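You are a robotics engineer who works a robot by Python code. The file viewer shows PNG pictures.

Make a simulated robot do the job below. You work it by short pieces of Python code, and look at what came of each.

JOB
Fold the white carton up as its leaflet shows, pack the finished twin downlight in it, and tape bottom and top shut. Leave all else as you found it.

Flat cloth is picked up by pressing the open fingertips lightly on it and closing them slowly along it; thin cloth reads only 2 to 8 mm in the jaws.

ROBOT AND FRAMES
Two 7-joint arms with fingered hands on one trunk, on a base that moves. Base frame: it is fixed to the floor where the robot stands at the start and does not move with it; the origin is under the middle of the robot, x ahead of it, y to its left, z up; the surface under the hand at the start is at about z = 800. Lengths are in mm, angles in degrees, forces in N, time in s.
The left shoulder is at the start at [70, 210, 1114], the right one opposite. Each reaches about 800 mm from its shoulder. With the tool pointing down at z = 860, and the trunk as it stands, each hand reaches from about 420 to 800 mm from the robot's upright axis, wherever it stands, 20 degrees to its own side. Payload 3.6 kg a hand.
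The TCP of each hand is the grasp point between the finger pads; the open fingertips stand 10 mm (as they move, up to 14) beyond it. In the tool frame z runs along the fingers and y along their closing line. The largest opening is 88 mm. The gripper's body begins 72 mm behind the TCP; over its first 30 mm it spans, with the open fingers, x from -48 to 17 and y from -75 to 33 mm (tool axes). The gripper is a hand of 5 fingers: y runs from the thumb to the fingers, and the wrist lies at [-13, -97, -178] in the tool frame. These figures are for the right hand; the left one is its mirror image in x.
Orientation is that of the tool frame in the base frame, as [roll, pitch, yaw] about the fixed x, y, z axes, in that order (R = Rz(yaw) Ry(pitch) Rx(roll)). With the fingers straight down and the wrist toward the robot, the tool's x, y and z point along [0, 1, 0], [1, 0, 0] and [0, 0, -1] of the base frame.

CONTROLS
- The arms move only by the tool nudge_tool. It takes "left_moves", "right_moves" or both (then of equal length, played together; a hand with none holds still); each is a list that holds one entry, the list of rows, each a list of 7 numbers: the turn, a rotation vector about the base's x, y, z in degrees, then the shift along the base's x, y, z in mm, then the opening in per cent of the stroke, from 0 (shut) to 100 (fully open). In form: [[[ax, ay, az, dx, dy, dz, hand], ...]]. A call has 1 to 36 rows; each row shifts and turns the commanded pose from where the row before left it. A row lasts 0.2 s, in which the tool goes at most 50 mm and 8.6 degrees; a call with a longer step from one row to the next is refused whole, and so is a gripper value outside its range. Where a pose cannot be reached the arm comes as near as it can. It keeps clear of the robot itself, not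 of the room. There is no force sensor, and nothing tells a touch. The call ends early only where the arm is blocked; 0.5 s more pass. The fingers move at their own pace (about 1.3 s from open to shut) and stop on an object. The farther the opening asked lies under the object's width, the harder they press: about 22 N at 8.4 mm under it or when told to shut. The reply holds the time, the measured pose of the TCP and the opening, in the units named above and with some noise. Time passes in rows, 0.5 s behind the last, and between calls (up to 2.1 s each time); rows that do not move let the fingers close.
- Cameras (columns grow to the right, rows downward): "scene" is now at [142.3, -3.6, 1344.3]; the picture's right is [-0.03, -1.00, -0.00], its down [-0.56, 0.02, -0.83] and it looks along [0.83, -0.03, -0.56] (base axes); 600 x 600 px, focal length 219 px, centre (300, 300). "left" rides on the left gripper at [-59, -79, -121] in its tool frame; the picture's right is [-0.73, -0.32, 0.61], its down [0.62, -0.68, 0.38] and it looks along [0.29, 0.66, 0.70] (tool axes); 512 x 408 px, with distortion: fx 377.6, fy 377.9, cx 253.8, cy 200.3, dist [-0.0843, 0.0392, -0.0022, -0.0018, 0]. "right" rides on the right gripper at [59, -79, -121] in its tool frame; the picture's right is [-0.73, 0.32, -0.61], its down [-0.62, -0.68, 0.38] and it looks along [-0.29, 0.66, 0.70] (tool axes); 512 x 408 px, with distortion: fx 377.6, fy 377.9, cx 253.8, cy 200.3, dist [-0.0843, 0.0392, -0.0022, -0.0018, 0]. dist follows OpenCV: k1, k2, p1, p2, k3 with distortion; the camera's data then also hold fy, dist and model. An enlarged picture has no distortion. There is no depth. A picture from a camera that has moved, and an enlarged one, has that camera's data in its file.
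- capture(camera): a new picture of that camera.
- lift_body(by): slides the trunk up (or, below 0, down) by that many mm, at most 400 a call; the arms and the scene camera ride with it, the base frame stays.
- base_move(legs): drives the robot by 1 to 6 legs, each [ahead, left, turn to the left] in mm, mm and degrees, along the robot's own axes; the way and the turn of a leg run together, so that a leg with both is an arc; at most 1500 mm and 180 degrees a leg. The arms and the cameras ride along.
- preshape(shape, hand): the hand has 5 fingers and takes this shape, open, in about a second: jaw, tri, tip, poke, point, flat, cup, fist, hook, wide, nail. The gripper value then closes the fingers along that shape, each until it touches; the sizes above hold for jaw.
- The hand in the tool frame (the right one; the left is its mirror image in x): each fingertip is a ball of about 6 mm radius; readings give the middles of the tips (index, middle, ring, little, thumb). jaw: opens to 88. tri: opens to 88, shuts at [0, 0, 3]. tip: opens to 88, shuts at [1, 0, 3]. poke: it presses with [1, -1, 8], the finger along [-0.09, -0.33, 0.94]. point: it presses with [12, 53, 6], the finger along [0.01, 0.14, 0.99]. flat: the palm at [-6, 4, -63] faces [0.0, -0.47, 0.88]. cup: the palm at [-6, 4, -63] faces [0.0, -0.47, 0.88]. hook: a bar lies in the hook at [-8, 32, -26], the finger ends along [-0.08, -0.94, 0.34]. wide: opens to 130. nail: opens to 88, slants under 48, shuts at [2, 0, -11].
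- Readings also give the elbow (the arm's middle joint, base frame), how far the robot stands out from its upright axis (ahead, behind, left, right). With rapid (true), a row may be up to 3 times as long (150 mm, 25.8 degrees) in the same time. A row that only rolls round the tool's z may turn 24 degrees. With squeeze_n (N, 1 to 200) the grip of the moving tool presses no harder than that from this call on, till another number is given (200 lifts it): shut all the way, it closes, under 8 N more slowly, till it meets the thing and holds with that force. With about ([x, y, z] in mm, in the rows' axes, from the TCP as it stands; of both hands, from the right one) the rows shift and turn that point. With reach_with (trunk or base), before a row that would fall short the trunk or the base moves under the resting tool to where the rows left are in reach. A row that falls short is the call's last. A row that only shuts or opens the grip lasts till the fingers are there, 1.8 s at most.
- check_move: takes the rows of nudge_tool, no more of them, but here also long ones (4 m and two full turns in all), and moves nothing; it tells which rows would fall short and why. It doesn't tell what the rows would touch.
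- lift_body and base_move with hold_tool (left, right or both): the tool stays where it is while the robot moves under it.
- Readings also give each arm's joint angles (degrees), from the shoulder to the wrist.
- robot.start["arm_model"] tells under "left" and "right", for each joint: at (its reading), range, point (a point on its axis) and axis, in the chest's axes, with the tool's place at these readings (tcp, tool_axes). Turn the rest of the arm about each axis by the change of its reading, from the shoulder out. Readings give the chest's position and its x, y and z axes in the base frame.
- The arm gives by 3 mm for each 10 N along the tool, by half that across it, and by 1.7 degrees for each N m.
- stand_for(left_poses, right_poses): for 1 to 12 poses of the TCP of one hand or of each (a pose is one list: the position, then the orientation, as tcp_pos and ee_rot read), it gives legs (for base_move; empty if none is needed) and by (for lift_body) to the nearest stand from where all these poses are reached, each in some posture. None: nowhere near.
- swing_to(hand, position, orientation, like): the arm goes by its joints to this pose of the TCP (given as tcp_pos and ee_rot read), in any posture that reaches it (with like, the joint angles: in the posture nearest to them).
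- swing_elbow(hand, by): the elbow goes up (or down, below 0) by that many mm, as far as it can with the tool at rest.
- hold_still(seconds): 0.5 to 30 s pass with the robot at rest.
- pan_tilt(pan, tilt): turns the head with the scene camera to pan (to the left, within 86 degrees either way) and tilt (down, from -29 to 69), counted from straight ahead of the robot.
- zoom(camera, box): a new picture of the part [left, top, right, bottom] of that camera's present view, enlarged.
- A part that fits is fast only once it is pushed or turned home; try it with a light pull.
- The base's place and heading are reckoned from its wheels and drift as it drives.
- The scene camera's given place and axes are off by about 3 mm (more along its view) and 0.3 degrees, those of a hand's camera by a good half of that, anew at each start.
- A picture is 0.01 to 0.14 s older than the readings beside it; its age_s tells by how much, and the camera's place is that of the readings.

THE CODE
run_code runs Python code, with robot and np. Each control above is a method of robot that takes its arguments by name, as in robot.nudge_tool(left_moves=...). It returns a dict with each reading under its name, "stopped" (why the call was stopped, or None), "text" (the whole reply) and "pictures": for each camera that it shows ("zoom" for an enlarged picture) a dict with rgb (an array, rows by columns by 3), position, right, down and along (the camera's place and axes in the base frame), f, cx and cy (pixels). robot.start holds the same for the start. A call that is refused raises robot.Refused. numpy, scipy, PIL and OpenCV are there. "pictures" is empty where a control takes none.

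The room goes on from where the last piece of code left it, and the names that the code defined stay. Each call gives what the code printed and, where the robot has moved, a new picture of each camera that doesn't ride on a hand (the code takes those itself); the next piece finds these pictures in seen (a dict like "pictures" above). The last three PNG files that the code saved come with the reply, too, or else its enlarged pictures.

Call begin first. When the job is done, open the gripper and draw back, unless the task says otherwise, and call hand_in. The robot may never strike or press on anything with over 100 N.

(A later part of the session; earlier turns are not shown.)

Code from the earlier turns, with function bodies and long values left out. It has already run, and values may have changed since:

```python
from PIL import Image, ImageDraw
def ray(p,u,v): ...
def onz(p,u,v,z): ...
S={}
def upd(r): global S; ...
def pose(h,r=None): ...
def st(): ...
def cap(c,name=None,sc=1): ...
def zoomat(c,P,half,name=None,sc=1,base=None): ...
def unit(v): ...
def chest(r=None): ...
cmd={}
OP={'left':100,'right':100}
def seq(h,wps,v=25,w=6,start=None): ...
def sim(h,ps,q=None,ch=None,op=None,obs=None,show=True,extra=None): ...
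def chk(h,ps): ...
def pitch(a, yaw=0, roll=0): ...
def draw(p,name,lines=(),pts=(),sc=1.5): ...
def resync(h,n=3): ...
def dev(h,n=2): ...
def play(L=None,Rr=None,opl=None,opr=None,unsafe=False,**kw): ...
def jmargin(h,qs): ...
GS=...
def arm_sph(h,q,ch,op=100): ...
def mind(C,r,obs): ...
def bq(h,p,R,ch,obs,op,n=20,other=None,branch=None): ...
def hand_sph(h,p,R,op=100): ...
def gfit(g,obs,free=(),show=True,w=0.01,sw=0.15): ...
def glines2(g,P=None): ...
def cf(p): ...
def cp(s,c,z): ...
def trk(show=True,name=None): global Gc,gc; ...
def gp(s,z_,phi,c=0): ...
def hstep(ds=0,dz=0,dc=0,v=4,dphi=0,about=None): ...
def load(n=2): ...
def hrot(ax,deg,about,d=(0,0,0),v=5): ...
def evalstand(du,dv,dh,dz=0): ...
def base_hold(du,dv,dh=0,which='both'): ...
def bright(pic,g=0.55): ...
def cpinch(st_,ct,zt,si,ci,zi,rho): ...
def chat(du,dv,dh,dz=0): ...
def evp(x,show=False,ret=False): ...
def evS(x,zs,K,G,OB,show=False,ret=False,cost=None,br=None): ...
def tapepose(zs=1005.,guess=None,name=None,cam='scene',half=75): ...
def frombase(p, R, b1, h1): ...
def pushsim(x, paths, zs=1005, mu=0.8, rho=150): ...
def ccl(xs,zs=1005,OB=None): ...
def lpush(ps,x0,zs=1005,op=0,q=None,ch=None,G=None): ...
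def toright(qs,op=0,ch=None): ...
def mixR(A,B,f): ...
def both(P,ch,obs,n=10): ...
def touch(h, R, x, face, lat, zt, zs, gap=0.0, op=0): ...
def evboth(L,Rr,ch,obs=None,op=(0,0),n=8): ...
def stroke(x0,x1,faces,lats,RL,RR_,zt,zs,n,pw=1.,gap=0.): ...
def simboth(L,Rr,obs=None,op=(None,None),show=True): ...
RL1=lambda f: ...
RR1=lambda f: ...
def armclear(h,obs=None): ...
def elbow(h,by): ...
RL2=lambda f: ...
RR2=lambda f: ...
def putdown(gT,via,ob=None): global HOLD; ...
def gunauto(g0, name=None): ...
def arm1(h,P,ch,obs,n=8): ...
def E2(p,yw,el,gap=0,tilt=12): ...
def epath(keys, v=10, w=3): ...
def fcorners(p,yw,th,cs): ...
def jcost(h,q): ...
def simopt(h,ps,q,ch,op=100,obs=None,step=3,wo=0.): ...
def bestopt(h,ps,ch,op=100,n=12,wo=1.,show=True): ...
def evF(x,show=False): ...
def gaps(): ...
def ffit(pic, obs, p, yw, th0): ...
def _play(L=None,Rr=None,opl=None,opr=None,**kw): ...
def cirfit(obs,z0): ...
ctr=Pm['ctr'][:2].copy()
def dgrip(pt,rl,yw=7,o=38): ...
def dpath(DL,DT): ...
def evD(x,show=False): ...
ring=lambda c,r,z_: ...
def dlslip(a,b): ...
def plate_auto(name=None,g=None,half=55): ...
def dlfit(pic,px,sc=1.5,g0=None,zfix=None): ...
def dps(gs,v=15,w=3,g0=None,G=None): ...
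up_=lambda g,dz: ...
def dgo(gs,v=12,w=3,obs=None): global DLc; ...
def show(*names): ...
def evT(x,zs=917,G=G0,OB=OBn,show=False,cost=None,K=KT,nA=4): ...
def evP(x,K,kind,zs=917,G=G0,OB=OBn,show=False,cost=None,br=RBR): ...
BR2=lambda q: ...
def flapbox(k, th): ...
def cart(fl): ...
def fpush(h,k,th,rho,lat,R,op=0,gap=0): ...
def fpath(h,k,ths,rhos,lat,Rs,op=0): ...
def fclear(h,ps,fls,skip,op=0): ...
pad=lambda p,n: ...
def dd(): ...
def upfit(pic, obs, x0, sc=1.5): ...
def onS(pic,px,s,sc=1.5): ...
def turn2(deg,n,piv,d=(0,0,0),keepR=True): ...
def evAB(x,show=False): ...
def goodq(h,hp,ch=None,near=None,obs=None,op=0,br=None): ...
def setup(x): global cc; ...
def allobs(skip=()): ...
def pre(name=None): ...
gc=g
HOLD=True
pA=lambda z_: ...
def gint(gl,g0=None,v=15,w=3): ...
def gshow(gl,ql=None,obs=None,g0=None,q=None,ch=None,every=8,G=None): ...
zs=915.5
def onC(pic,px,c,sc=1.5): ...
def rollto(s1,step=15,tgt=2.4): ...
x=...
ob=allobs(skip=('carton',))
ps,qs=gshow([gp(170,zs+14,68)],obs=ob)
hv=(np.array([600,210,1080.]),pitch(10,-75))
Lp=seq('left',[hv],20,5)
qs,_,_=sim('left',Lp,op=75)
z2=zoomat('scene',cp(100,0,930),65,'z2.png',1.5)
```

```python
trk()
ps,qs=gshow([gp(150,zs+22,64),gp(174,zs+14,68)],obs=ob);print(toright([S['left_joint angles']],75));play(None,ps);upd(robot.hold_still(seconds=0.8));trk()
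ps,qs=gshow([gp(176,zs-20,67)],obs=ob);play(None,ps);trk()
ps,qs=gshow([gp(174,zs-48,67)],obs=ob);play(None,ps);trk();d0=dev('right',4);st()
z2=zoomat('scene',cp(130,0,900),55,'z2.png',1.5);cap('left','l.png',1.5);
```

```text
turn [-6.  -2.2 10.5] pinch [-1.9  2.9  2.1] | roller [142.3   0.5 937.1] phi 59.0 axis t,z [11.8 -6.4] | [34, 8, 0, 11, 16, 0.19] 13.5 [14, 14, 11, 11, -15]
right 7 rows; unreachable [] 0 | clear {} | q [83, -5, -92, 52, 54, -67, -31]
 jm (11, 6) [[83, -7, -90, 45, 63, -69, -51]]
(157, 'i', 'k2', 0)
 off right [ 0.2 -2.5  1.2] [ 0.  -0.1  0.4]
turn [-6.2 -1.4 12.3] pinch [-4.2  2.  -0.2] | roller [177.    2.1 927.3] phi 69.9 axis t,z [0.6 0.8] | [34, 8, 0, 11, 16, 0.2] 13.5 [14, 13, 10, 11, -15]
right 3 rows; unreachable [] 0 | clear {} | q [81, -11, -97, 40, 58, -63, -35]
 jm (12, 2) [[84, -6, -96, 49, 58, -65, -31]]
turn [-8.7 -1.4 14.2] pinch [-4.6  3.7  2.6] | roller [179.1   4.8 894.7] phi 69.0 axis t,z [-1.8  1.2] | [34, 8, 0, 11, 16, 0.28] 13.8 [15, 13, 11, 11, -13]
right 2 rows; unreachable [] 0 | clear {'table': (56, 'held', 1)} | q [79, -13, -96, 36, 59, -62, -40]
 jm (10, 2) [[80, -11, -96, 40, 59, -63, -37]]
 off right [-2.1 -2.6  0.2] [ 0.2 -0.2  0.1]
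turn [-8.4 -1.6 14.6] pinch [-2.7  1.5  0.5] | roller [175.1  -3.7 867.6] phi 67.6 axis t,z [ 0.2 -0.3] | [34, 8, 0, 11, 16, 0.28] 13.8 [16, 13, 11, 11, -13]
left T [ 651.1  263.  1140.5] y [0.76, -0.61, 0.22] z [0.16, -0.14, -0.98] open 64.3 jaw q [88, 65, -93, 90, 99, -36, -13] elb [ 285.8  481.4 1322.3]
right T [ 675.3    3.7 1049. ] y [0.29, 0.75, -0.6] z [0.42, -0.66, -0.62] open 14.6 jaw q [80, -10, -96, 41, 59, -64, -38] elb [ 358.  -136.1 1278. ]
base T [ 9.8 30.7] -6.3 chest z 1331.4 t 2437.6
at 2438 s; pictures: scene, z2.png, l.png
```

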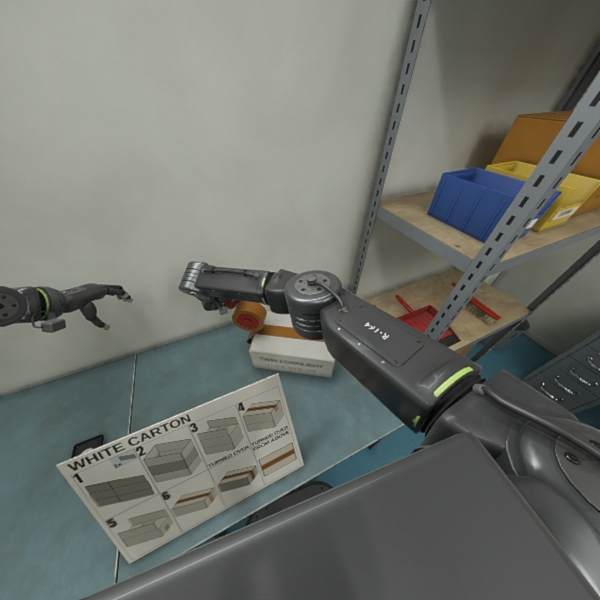

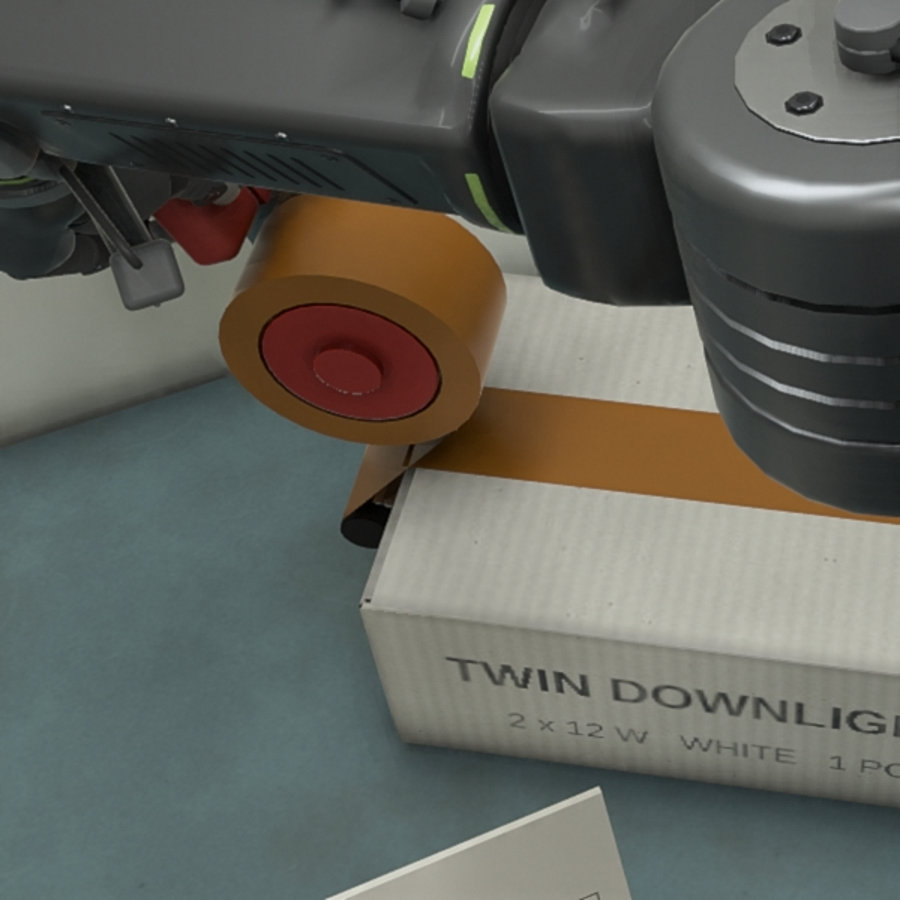

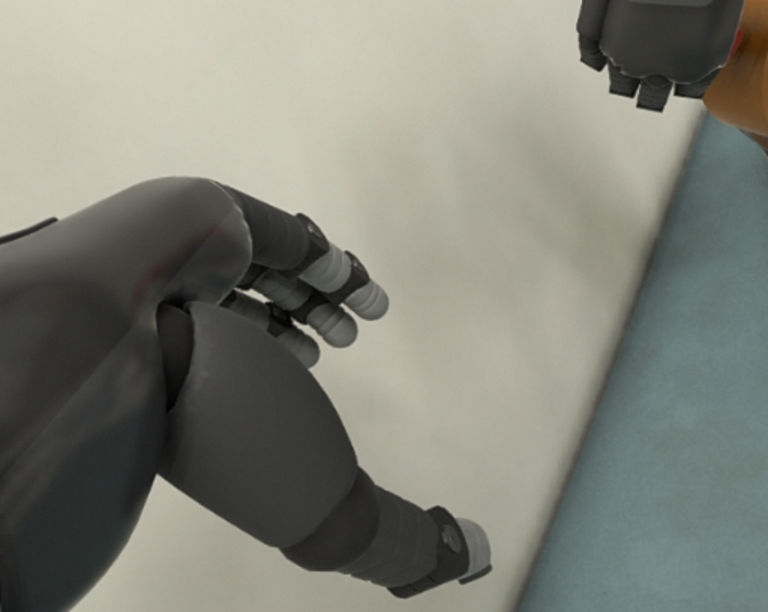

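```python
hv=(np.array([590,260,1120.]),pitch(5,-72));Lp=seq('left',[hv],20,5);qs,_,_=sim('left',Lp,op=75);print(jmargin('left',qs),toright(qs,75))
if toright(qs,75)[0]>50: play(Lp)
zl=zoomat('left',cp(150,0,880),70,'l0.png',1.3)
for ds in(-10,-4,-4,-4):
    hstep(ds=ds,v=3);trk();print(load(2))
zl=zoomat('left',cp(150,0,880),70,'l1.png',1.3)
z2=zoomat('scene',cp(130,0,900),55,'z2.png',1.3)
```

```text
left 9 rows; unreachable [] 0 | clear {} | q [85, 63, -90, 84, 122, -58, -57]
(23, 6) (-14, 'k1', 'wrist', 0)
 off right [1.  0.1 3.1] [ 0.6 -0.5  0.4]
turn [-6.5 -0.8 17. ] pinch [-2.9  3.1  1.4] | roller [176.9  -1.  869.6] phi 70.5 axis t,z [ 2.5 -0.6] | [34, 8, 0, 11, 16, 0.21] 13.8 [15, 13, 9, 11, -15]
('dp', [3.2, -0.7, 2.8], 'M 0.30')
 off right [-0.2  0.1  3.9] [ 0.6 -0.6  0.4]
turn [-6.6 -1.  18.4] pinch [-1.8  1.3  0.8] | roller [179.   -3.7 869.5] phi 72.0 axis t,z [ 2.4 -0.7] | [34, 8, 0, 11, 15, 0.25] 13.8 [15, 13, 9, 11, -15]
('dp', [2.7, -1.8, 3.5], 'M 0.34')
 off right [0.4 1.7 4. ] [ 0.7 -0.7  0.5]
turn [-6.5 -0.4 19.7] pinch [-1.3  3.6  1.1] | roller [179.7  -2.  870.8] phi 73.4 axis t,z [ 2.7 -0.2] | [34, 7, 0, 11, 14, 0.26] 13.9 [15, 13, 9, 11, -15]
('dp', [4.4, -2.1, 3.6], 'M 0.41')
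 off right [-0.5 -2.6  1.4] [ 0.5 -0.3  0.2]
turn [-4.8 -2.2 16.4] pinch [-3.6  1.5  2.1] | roller [159.9  -6.6 866.9] phi 69.6 axis t,z [ 3.2 -2.7] | [34, 8, 0, 11, 16, 0.21] 14.3 [15, 14, 10, 11, -15]
('dp', [0.8, -2.0, 0.2], 'M 0.27')
at 2445 s; pictures: scene, l0.png, l1.png, z2.png
```

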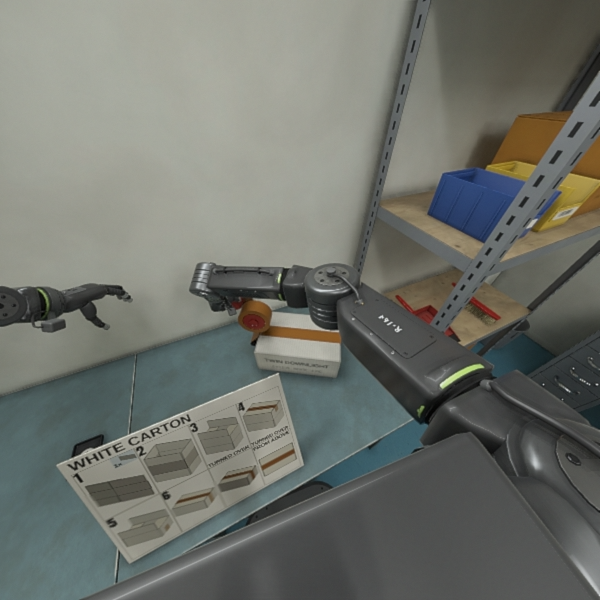

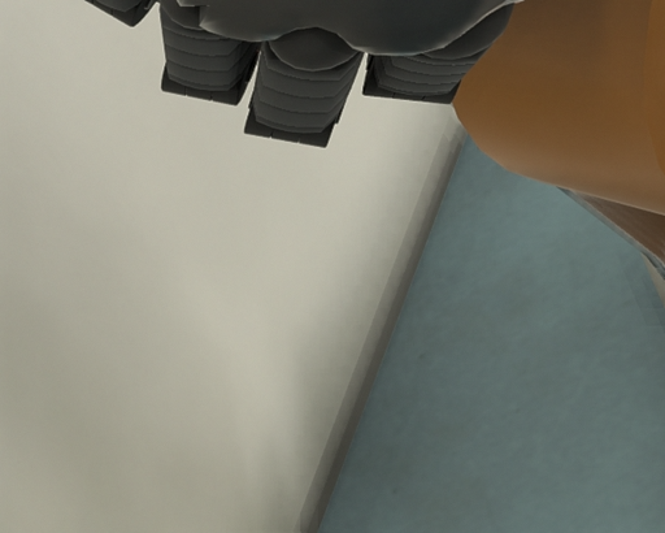

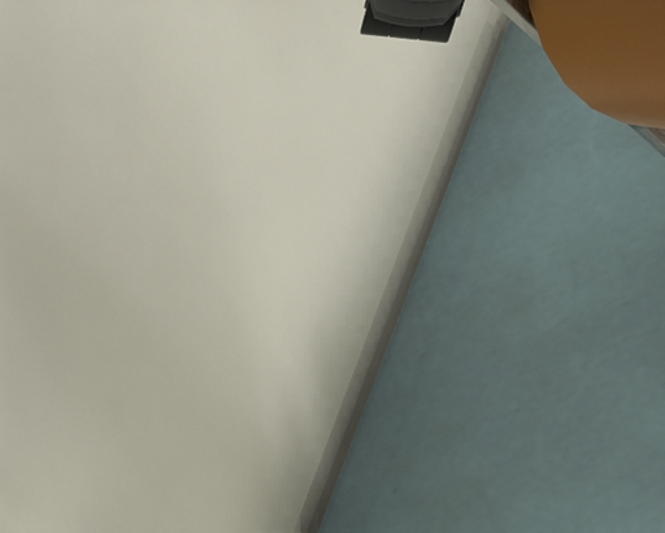

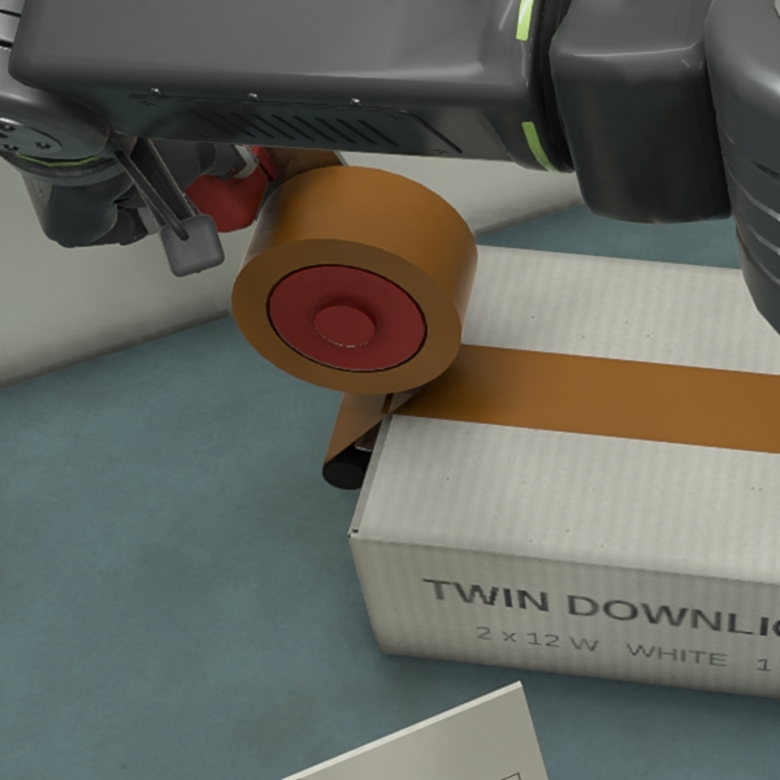

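```python
z1=zoomat('scene',cp(140,0,890),28,'z1.png',1.5)
x=upfit(z2,[((141,-89,913),349,537),((141,-89,802),385,652),((142,-24,916),392,415),((0,-24,916),700,444)],[*ctr,-32],sc=1.3)
hstep(ds=14,dz=2,v=4);trk()
def viewsearch(h,P,lo,hi,n=3000,seed=0,op=75):
    rng=np.random.default_rng(seed);res=[];ch=chest();cm=np.array([-59 if h=='left' else 59,-79,-121.]);al=np.array([.29 if h=='left' else -.29,.66,.70]);o='right' if h=='left' else 'left'
    Co,ro,_=arm_sph(o,S[o+'_joint angles'],ch,OP[o])
    if h=='left' and HOLD: Co=np.vstack([Co,gc[0]+GS[:,:3]@gc[1].T]);ro=np.r_[ro,GS[:,3]]
    for i in range(n):
        x=lo+(hi-lo)*rng.random(6);R=pitch(*x[3:]);c=x[:3]+R@cm;d=unit(P-c);dt=R.T@d
        rt=np.array([-.73,-.32 if h=='left' else .32,.61 if h=='left' else -.61]);u=(dt@rt)/(dt@al)*(1 if h=='left' else -1)
        if dt@al<0.85 or u<0.15: continue
        C,r,_=hand_sph(h,x[:3],R,op);m=min(mind(C,r,allobs())[0],(np.linalg.norm(C[:,None]-Co[None],axis=2)-r[:,None]-ro[None]).min())
        if m<45: continue
        b=bq(h,x[:3],R,ch,allobs(),op,n=12,other=(Co,ro),branch=lambda q:q[4]>0 and q[5]<0 and q[1]<85)
        if b[0]>35: res.append((min(b[0],m,70)-np.linalg.norm(P-c)/10,x.round(0),b[2].round(0),cf(c).round(0)))
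    res.sort(key=lambda r:-r[0]);[print(r) for r in res[:3]];return res
res=viewsearch('left',cp(135,0,880),np.array([520,120,880,0,-110,-25]),np.array([720,330,1100,45,-50,25]))
```

```text
[ 550.7 -198.4  -32. ] [ 11.  -2.   6.  -1.   2.   1. -19.   6.]
 off right [-1.6 -2.9  1.1] [ 0.3 -0.   0.3]
turn [-2.6  0.8 12.7] pinch [-3.   1.4  2.3] | roller [161.8   0.8 871.3] phi 65.9 axis t,z [ 6.7 -1.2] | [34, 8, 0, 11, 16, 0.25] 14.0 [15, 15, 11, 11, -15]
(np.float64(36.20881155852751), array([630., 156., 965.,  13., -52.,   7.]), array([ 65.,  49., -93.,  83.,  76., -17., -10.]), array([ 286., -245., 1057.]))
(np.float64(33.836865387766196), array([683., 145., 981.,  10., -59.,  -3.]), array([ 72.,  33., -94.,  50., 134., -38., -63.]), array([ 336., -186., 1088.]))
(np.float64(33.813016826573104), array([633., 175., 955.,   4., -69.,   8.]), array([ 69.,  44., -94.,  71., 112., -32., -58.]), array([ 329., -246., 1061.]))
at 2446 s; pictures: scene, z1.png
```

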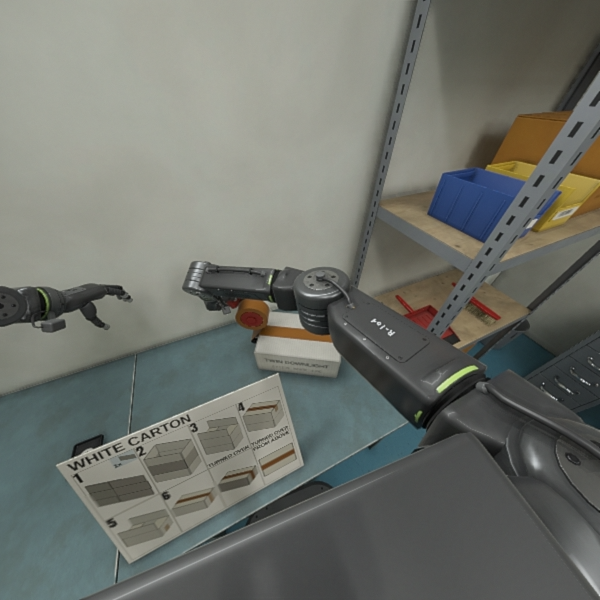

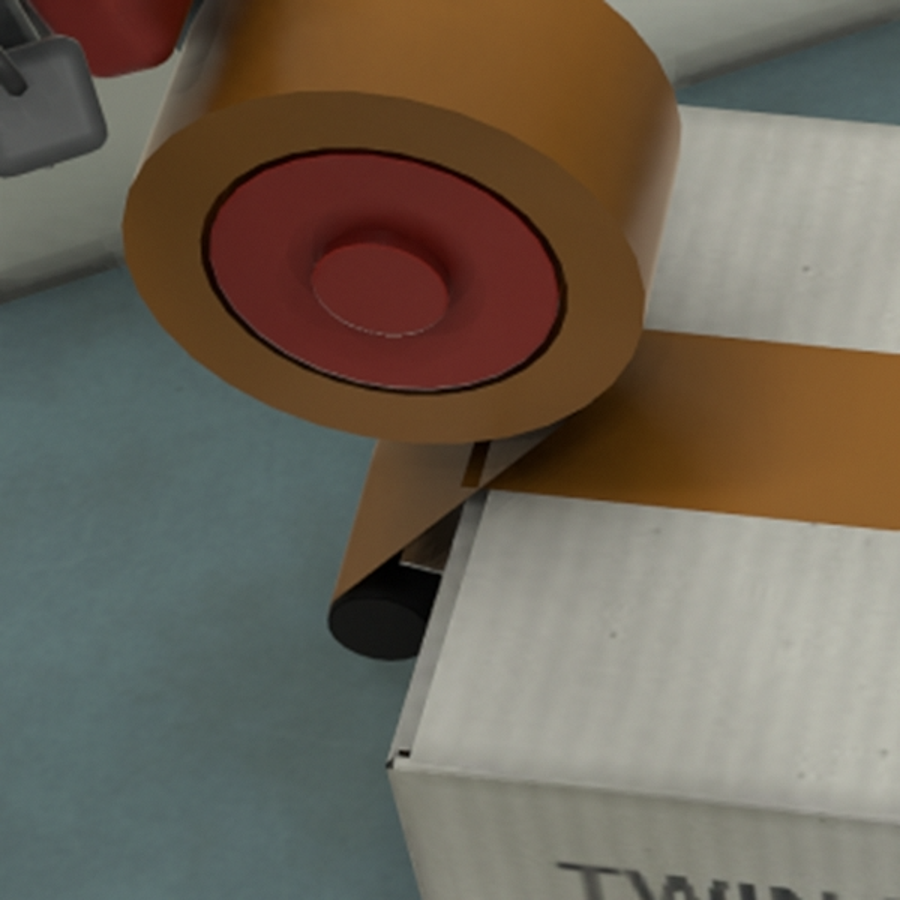

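```python
hv=(np.array([635,165,955.]),pitch(13,-52,7));Lp=seq('left',[(np.array([640,240,1020.]),pitch(13,-45,4)),hv],20,5);qs,_,_=sim('left',Lp,op=75,obs=allobs());print(jmargin('left',qs),toright(qs,75))
assert toright(qs,75)[0]>35
play(Lp);print(armclear('left'),toright([S['left_joint angles']],75))
l0=cap('left','l0.png',1.5);zl=zoomat('left',cp(135,0,885),65,'l1.png',2)
```

```text
left 15 rows; unreachable [] 0 | clear {} | q [74, 47, -107, 80, 90, -9, -17]
(38, 4) (-3, 'k1', 'wrist', 0)
Traceback (most recent call last):
  File "code399", line 2, in <module>
    assert toright(qs,75)[0]>35
           ^^^^^^^^^^^^^^^^^^^^
AssertionError
at 2446 s; pictures: none, as the robot has not moved
```

```python
print(cmd['left'][0],pose('left')[0]);resync('left')
Lp=seq('left',[(np.array([640,240,1020.]),pitch(13,-45,4)),hv],20,5);qs,_,_=sim('left',Lp,op=75,obs=allobs());print(jmargin('left',qs),toright(qs,75))
assert toright(qs,75)[0]>35
play(Lp);print(armclear('left'),toright([S['left_joint angles']],75))
l0=cap('left','l0.png',1.5);zl=zoomat('left',cp(135,0,885),65,'l1.png',2)
```

```text
[ 590.   90. 1140.] [ 650.7  262.2 1140.3]
left 12 rows; unreachable [] 0 | clear {} | q [70, 48, -101, 80, 87, -12, -18]
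(46, 3) (87, 'k1', 'k1', 11)
{'leaflet': (77, 'fa2')} (85, 'k1', 'k1', 0)
at 2452 s; pictures: scene, l0.png, l1.png
```

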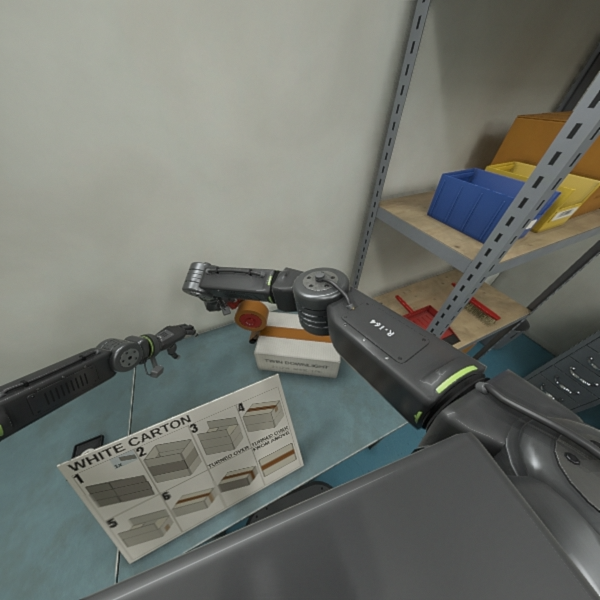

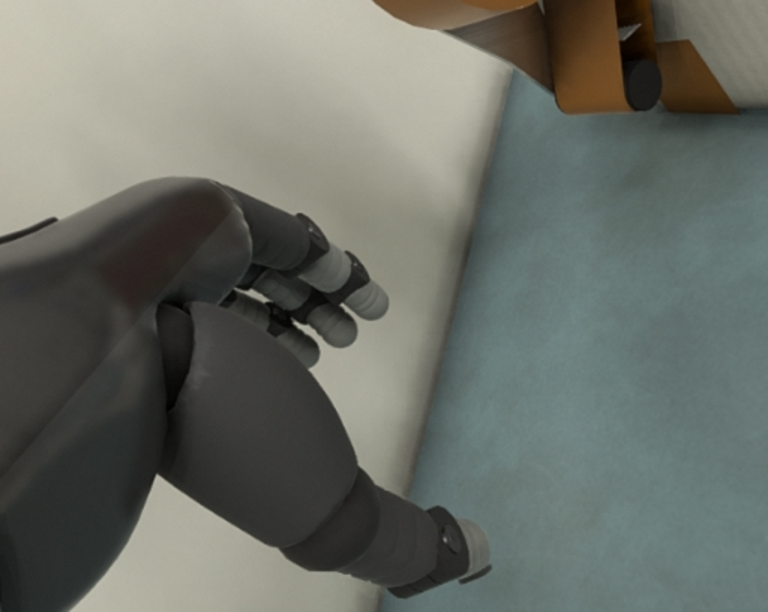

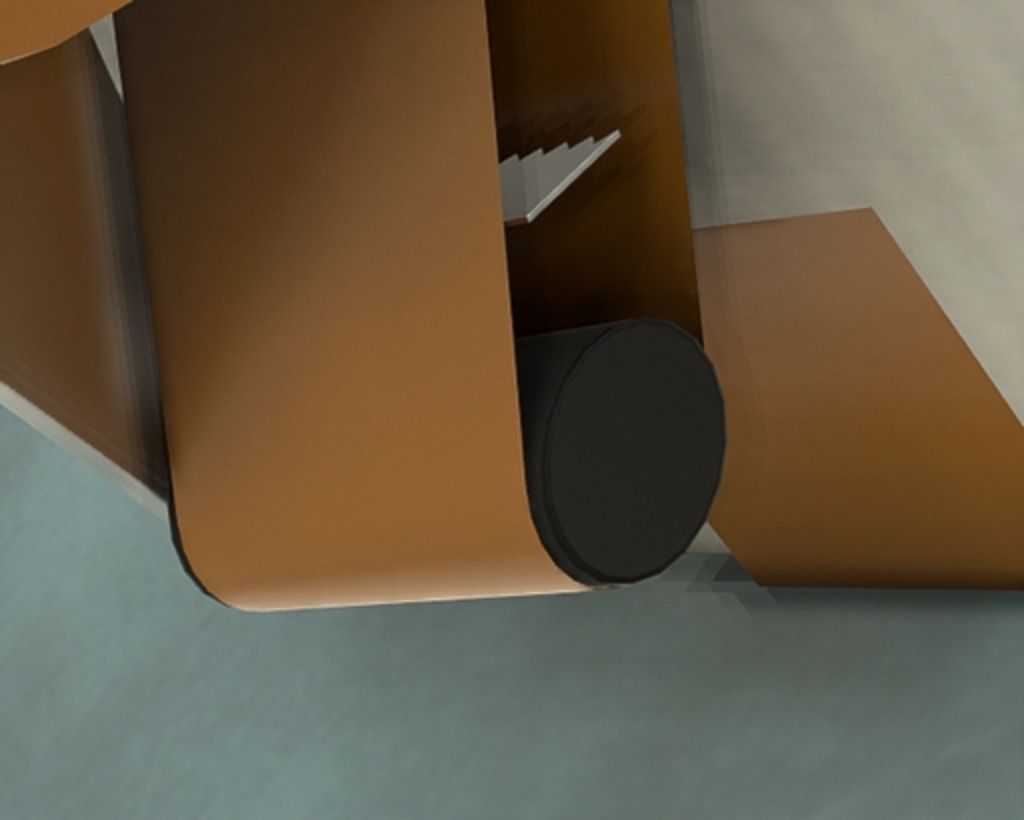

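```python
hv2=(np.array([635,175,945.]),pitch(25,-62,7));Lp=seq('left',[hv2],20,5);qs,_,_=sim('left',Lp,op=75,obs=allobs());print(jmargin('left',qs),toright(qs,75))
assert toright(qs,75)[0]>35
play(Lp);print(armclear('left'));trk()
l0=cap('left');draw(l0,'l0.png',glines2(gc),sc=2);zl=zoomat('left',cp(135,0,905),90,'l1.png',2,base=l0)
z2=zoomat('scene',cp(90,0,900),60,'z2.png',1.5)
```

```text
left 4 rows; unreachable [] 0 | clear {'leaflet': (13, 'fa2', 3)} | q [43, 45, -62, 70, 128, -28, -84]
(36, 5) (92, 'k1', 'k1', 0)
{'leaflet': (12, 'fa2')}
turn [-5.2  0.3 15.2] pinch [-3.6  1.1  1.6] | roller [169.2  -0.2 869. ] phi 68.3 axis t,z [ 4.1 -0.4] | [34, 8, 0, 11, 16, 0.26] 14.2 [16, 14, 10, 11, -15]
at 2453 s; pictures: scene, l0.png, l1.png, z2.png
```

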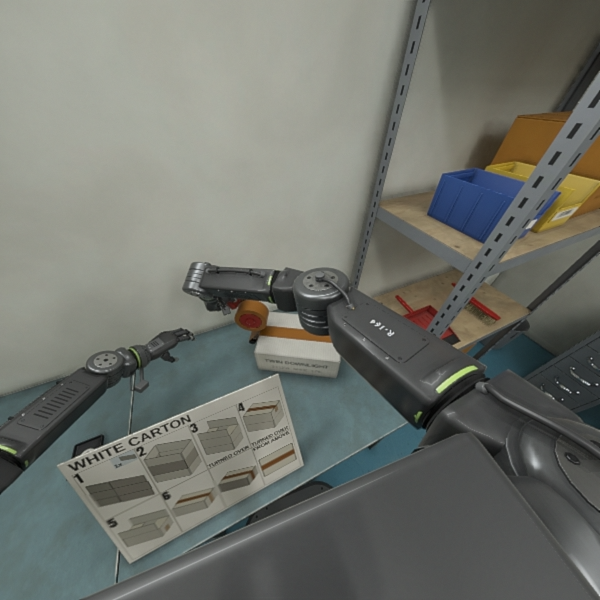

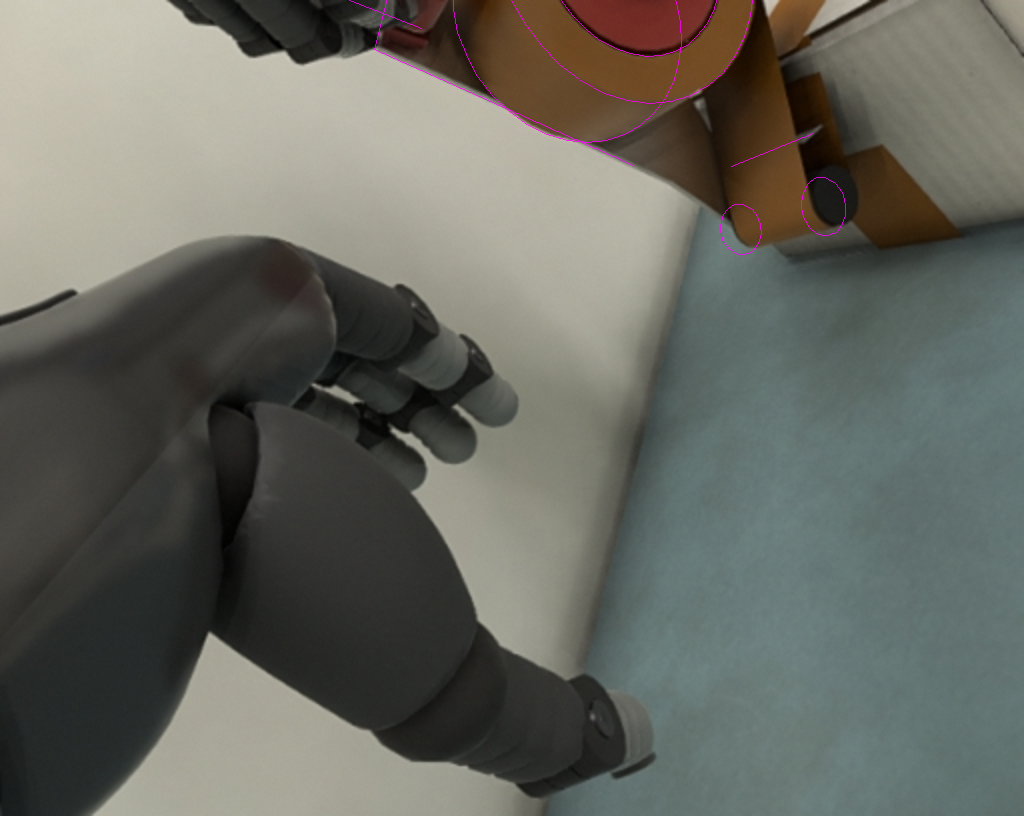

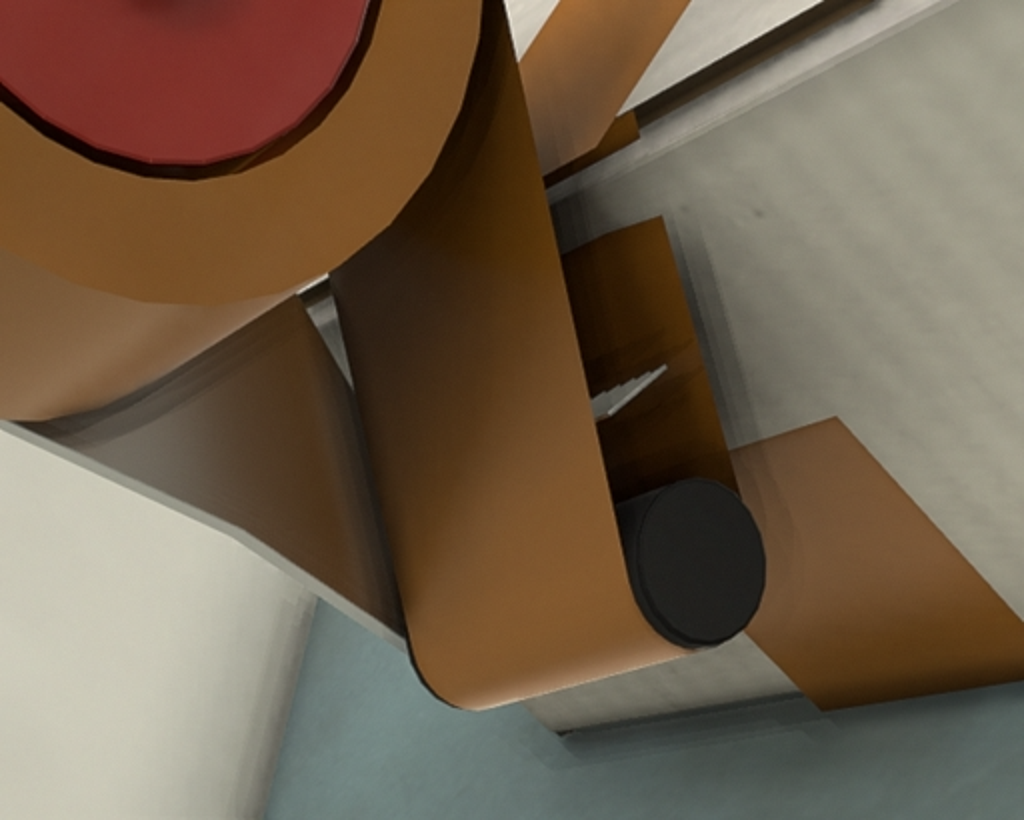

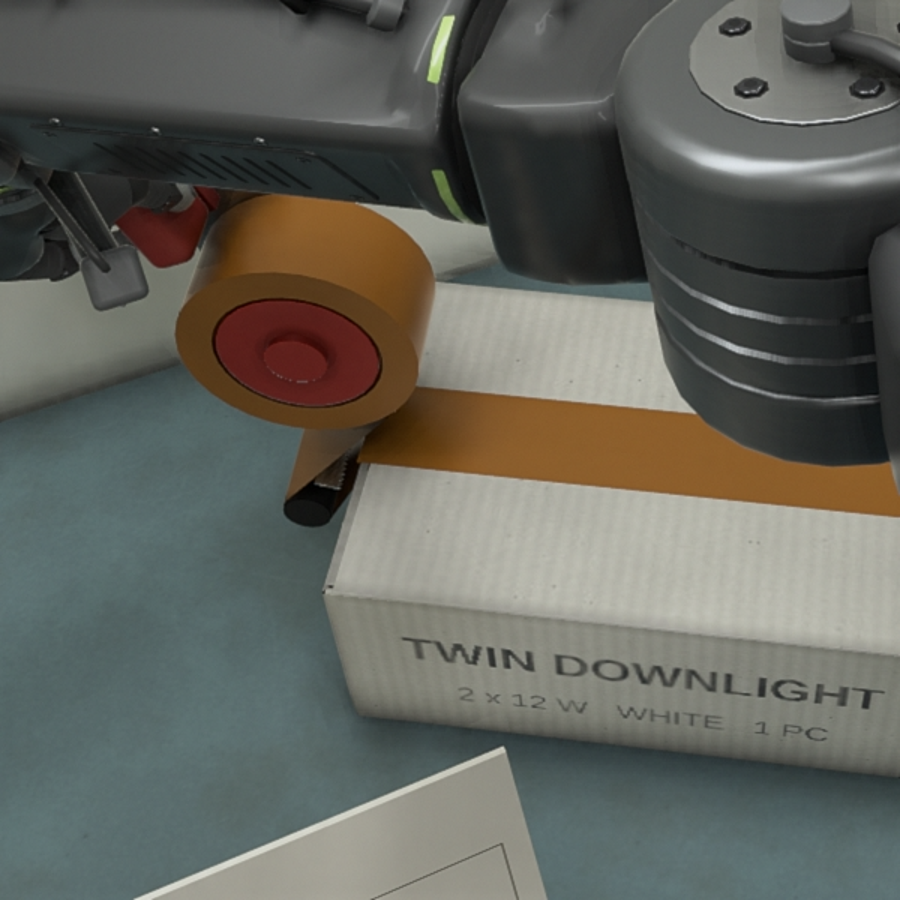

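```python
elbow('left',60);resync('left')
x=upfit(z2,[((141,-89,913),324,593),((141,-89,802),362,714),((142,-24,916),359,461),((-100,-24,916),890,515)][:3],[551,-198,-32]);
gt,P=gfit(gc,[(zl,'roller',700,563),(z2,'roller',308,509)] if False else [(zl,'roller',700/2,563/2),(z2,'roller',308/1.5,509/1.5),(z2,'boss',295/1.5,357/1.5),(zl,'blade',667/2,367/2)],w=0.05)
print(cf(gt[0]).round(1),cf(gc[0]).round(1))
def onG(pic,px,g,c,sc):
    o,e=ray(pic,px[0]/sc,px[1]/sc);o2=(o-g[0])@g[1];e2=e@g[1];return (o2+e2*(c-o2[2])/e2[2]).round(1)
for px in((298,297),(353,392),(235,532),(405,645),(10,422)): print(px,onG(zl,px,gt,26,2))
print(onG(zl,(667,367),gt,-25,2),onG(zl,(605,417),gt,-25,2))
print([cf(onz(zl,px[0]/2,px[1]/2,800)).round(1) for px in((822,710),(562,735))])
```

```text
left q [56, 48, -85, 71, 158, -22, -102] {'leaflet': (40, 'fa2')}
[ 557.4 -194.6  -30.2] [ 2. -2. -2. -1. -0.  4.]
res [0.5, 0.7, 0.1, 0.4] | shift [-6.5 -1.5 11.4] turn [-2.  -3.2 -3. ] {}
[159.3   2.7 864.6] [169.2  -0.2 869. ]
(298, 297) [44.6 44.3 26. ]
(353, 392) [31.5 32.2 26. ]
(235, 532) [48.3  4.2 26. ]
(405, 645) [13.4 -6.1 26. ]
(10, 422) [90.2 10.9 26. ]
[ 10.3  26.8 -25. ] [ 19.2  17.  -25. ]
[array([128. ,  23.1, 800. ]), array([125.9,  93.8, 800. ])]
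at 2456 s; pictures: scene
```

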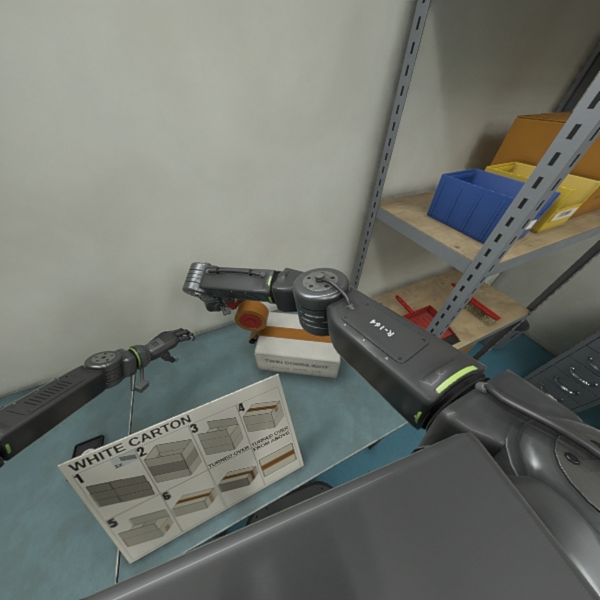

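```python
setup([557.2,-194.3,-31.]);trk()
ps,qs=gshow([gp(180,zs-37,62.5)],obs=allobs(skip=('carton',)));print(chk('right',ps)[:70])
play(None,ps);upd(robot.hold_still(seconds=1));trk();print(toright([S['left_joint angles']],75),np.round(S['right_joint angles']).tolist());d0=dev('right',4)
def lv(name): return zoomat('left',cp(145,-10,895),75,name,1.5)
zl=lv('l0.png');z2=zoomat('scene',cp(120,0,900),45,'z2.png',1.3)
```

```text
turn [-5.3  0.7 15.4] pinch [-3.5  1.1  1.5] | roller [185.5   3.9 868.9] phi 68.6 axis t,z [3. 0.] | [34, 8, 0, 11, 16, 0.33] 14.1 [16, 14, 10, 11, -15]
right 3 rows; unreachable [] 0 | clear {'table': (60, 'held', 0)} | q [78, -22, -90, 20, 55, -66, -48]
 jm (1, 2) [[80, -12, -96, 38, 59, -65, -40]]
every row is in reach
right fingertips at the last pose, as now bent (
turn [-6.2  1.1 16.7] pinch [-2.2  2.3  1.9] | roller [183.7   3.1 878.9] phi 63.8 axis t,z [-0.4  0.8] | [34, 8, 0, 11, 16, 0.25] 14.2 [16, 14, 10, 11, -14]
(95, 'pip1', 'k1', 0) [79.0, -24.0, -95.0, 16.0, 61.0, -65.0, -49.0]
at 2460 s; pictures: scene, l0.png, z2.png
```

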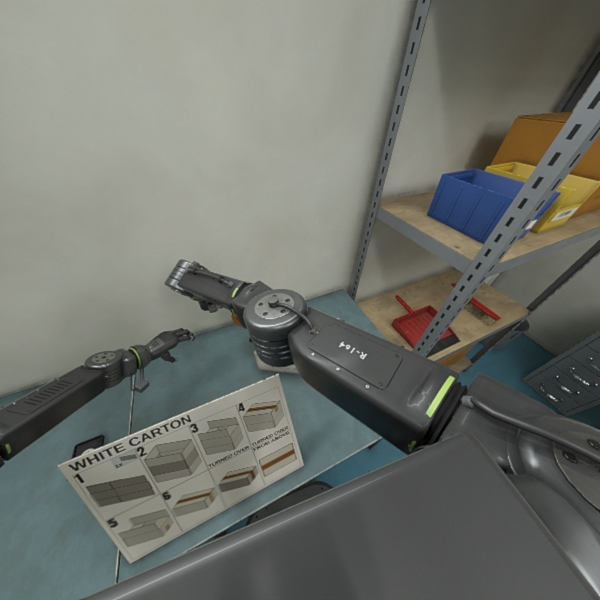

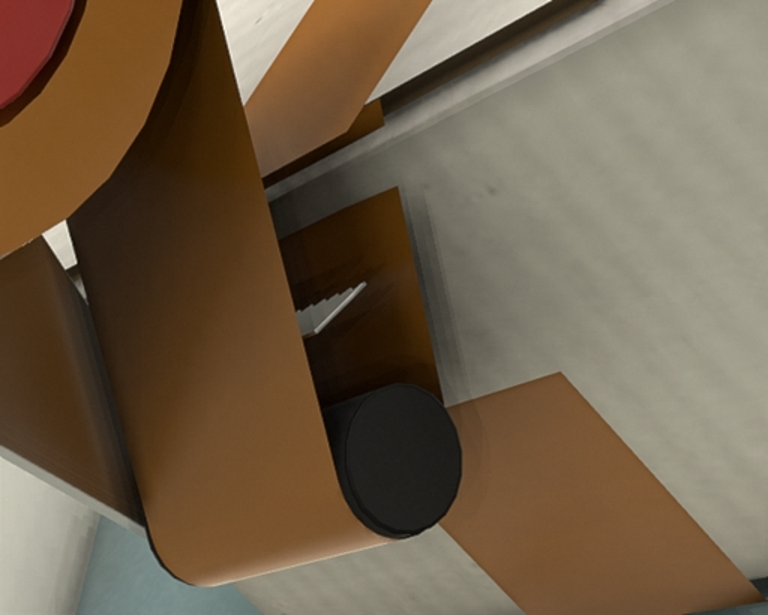

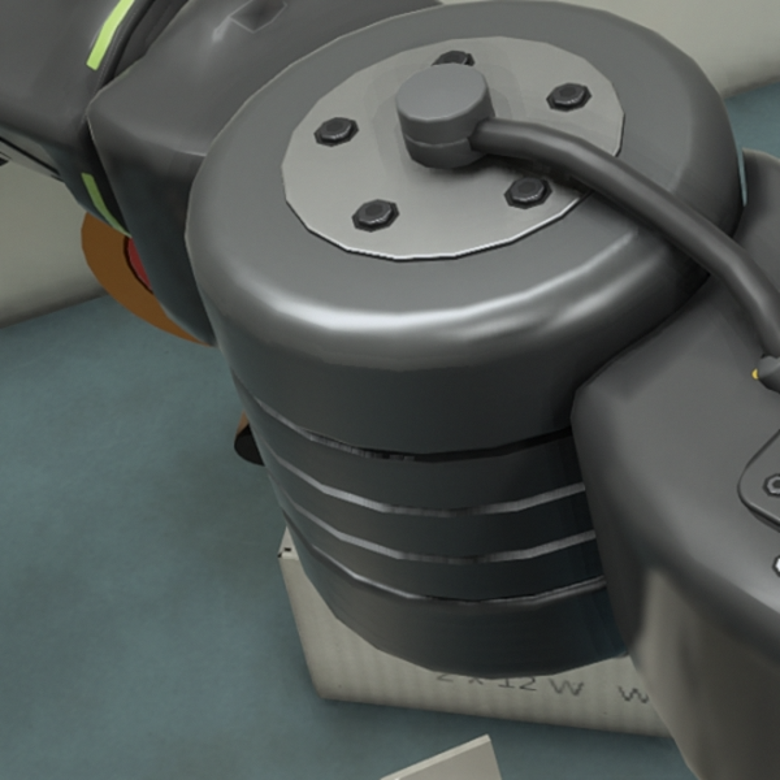

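```python
ims=[]
for ds in(-10,-4,-3,-3):
    hstep(ds=ds,v=3);trk();print(load(2));ims.append(lv(None)['rgb'])
Image.fromarray(np.vstack([np.hstack(ims[:2]),np.hstack(ims[2:])])).save('m.png')
```

```text
off right [ 0.  -2.6  1.9] [-0.1 -0.1  0.2]
turn [-5.3  0.7 15.8] pinch [-4.6  0.2  2. ] | roller [168.9   2.  878.7] phi 62.9 axis t,z [0.2 0. ] | [34, 8, 0, 11, 16, 0.25] 14.3 [16, 14, 11, 11, -14]
('dp', [-2.0, 0.6, 1.8], 'M -0.00')
 off right [-1.8 -2.   0.7] [ 0.2 -0.3  0.4]
turn [-5.7  0.5 17. ] pinch [-2.9  1.1  3.7] | roller [169.7   1.9 877.9] phi 64.4 axis t,z [-0.   0.1] | [34, 8, 0, 11, 16, 0.28] 14.3 [16, 14, 11, 11, -14]
('dp', [-2.4, -0.9, 0.7], 'M 0.12')
 off right [-0.9 -2.7  1. ] [ 0.1 -0.2  0.4]
turn [-6.   0.7 18.2] pinch [-3.9  0.7  1.3] | roller [169.3   1.3 876.5] phi 65.4 axis t,z [-0.2  0.3] | [34, 7, 0, 11, 16, 0.23] 14.3 [16, 14, 10, 11, -15]
('dp', [-2.3, 0.4, 1.1], 'M 0.12')
 off right [-1.6 -2.2  0.5] [ 0.1 -0.2  0.4]
turn [-6.1  0.4 19. ] pinch [-2.6  0.8  2.5] | roller [169.8   0.4 876.3] phi 66.2 axis t,z [-0.5  0.1] | [34, 7, 0, 11, 15, 0.27] 14.4 [16, 15, 10, 11, -15]
('dp', [-2.1, -0.8, 0.6], 'M 0.12')
at 2469 s; pictures: scene, m.png
```

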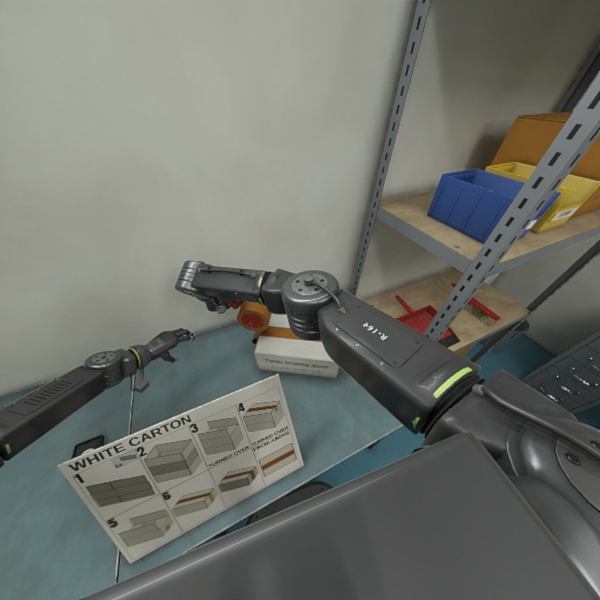

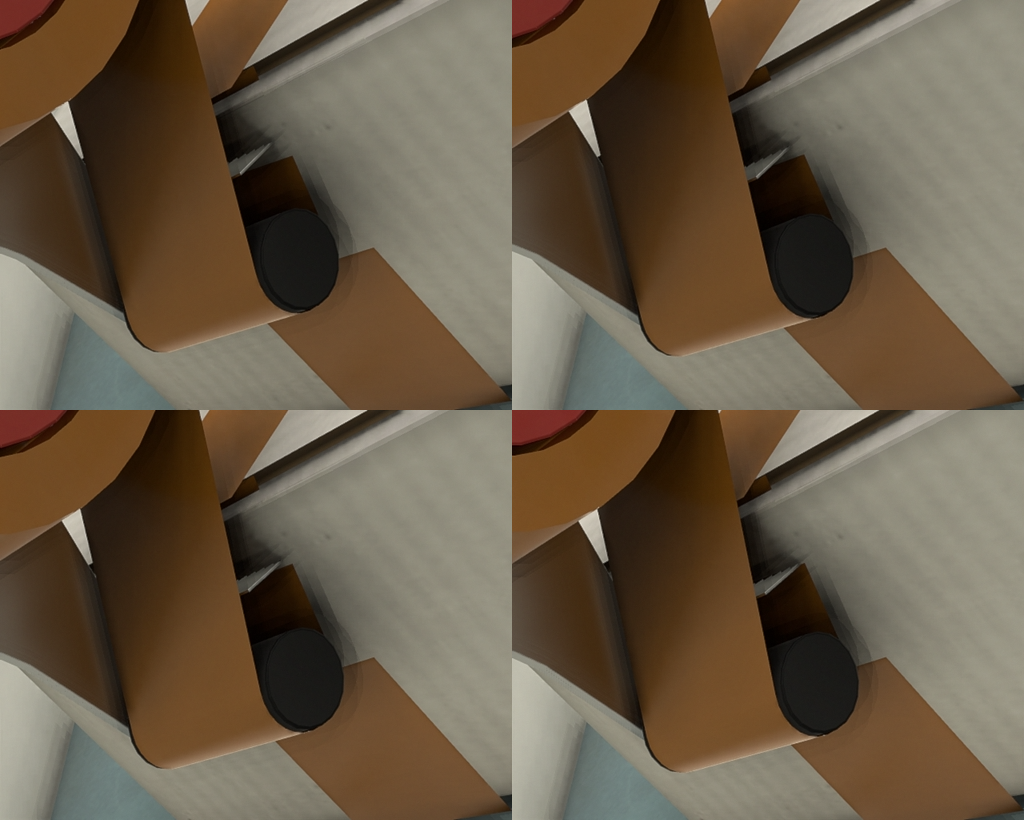

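```python
ims=[]
for ds,dz in((0,-3),(-1,-3)):
    hstep(ds=ds,dz=dz,v=3);trk();print(load(3));ims.append(lv(None)['rgb'])
Image.fromarray(np.hstack(ims)).save('m.png')
```

```text
turn [-5.8  0.4 19.5] pinch [-3.   2.8  1.5] | roller [169.6   0.2 874.5] phi 66.6 axis t,z [-0.4 -0. ] | [34, 7, 0, 11, 15, 0.31] 15.2 [16, 15, 10, 11, -15]
('dp', [-1.6, 0.0, 0.9], 'M 0.16')
 off right [-1.3 -3.1  0.3] [ 0.2 -0.3  0.4]
turn [-5.4  0.3 19.6] pinch [-2.6  1.5  1.2] | roller [169.6  -0.7 870.2] phi 66.9 axis t,z [ 0.1 -0.3] | [34, 7, 0, 11, 15, 0.26] 14.9 [16, 15, 10, 11, -15]
('dp', [-2.9, -0.1, 0.5], 'M 0.28')
at 2473 s; pictures: scene, m.png
```

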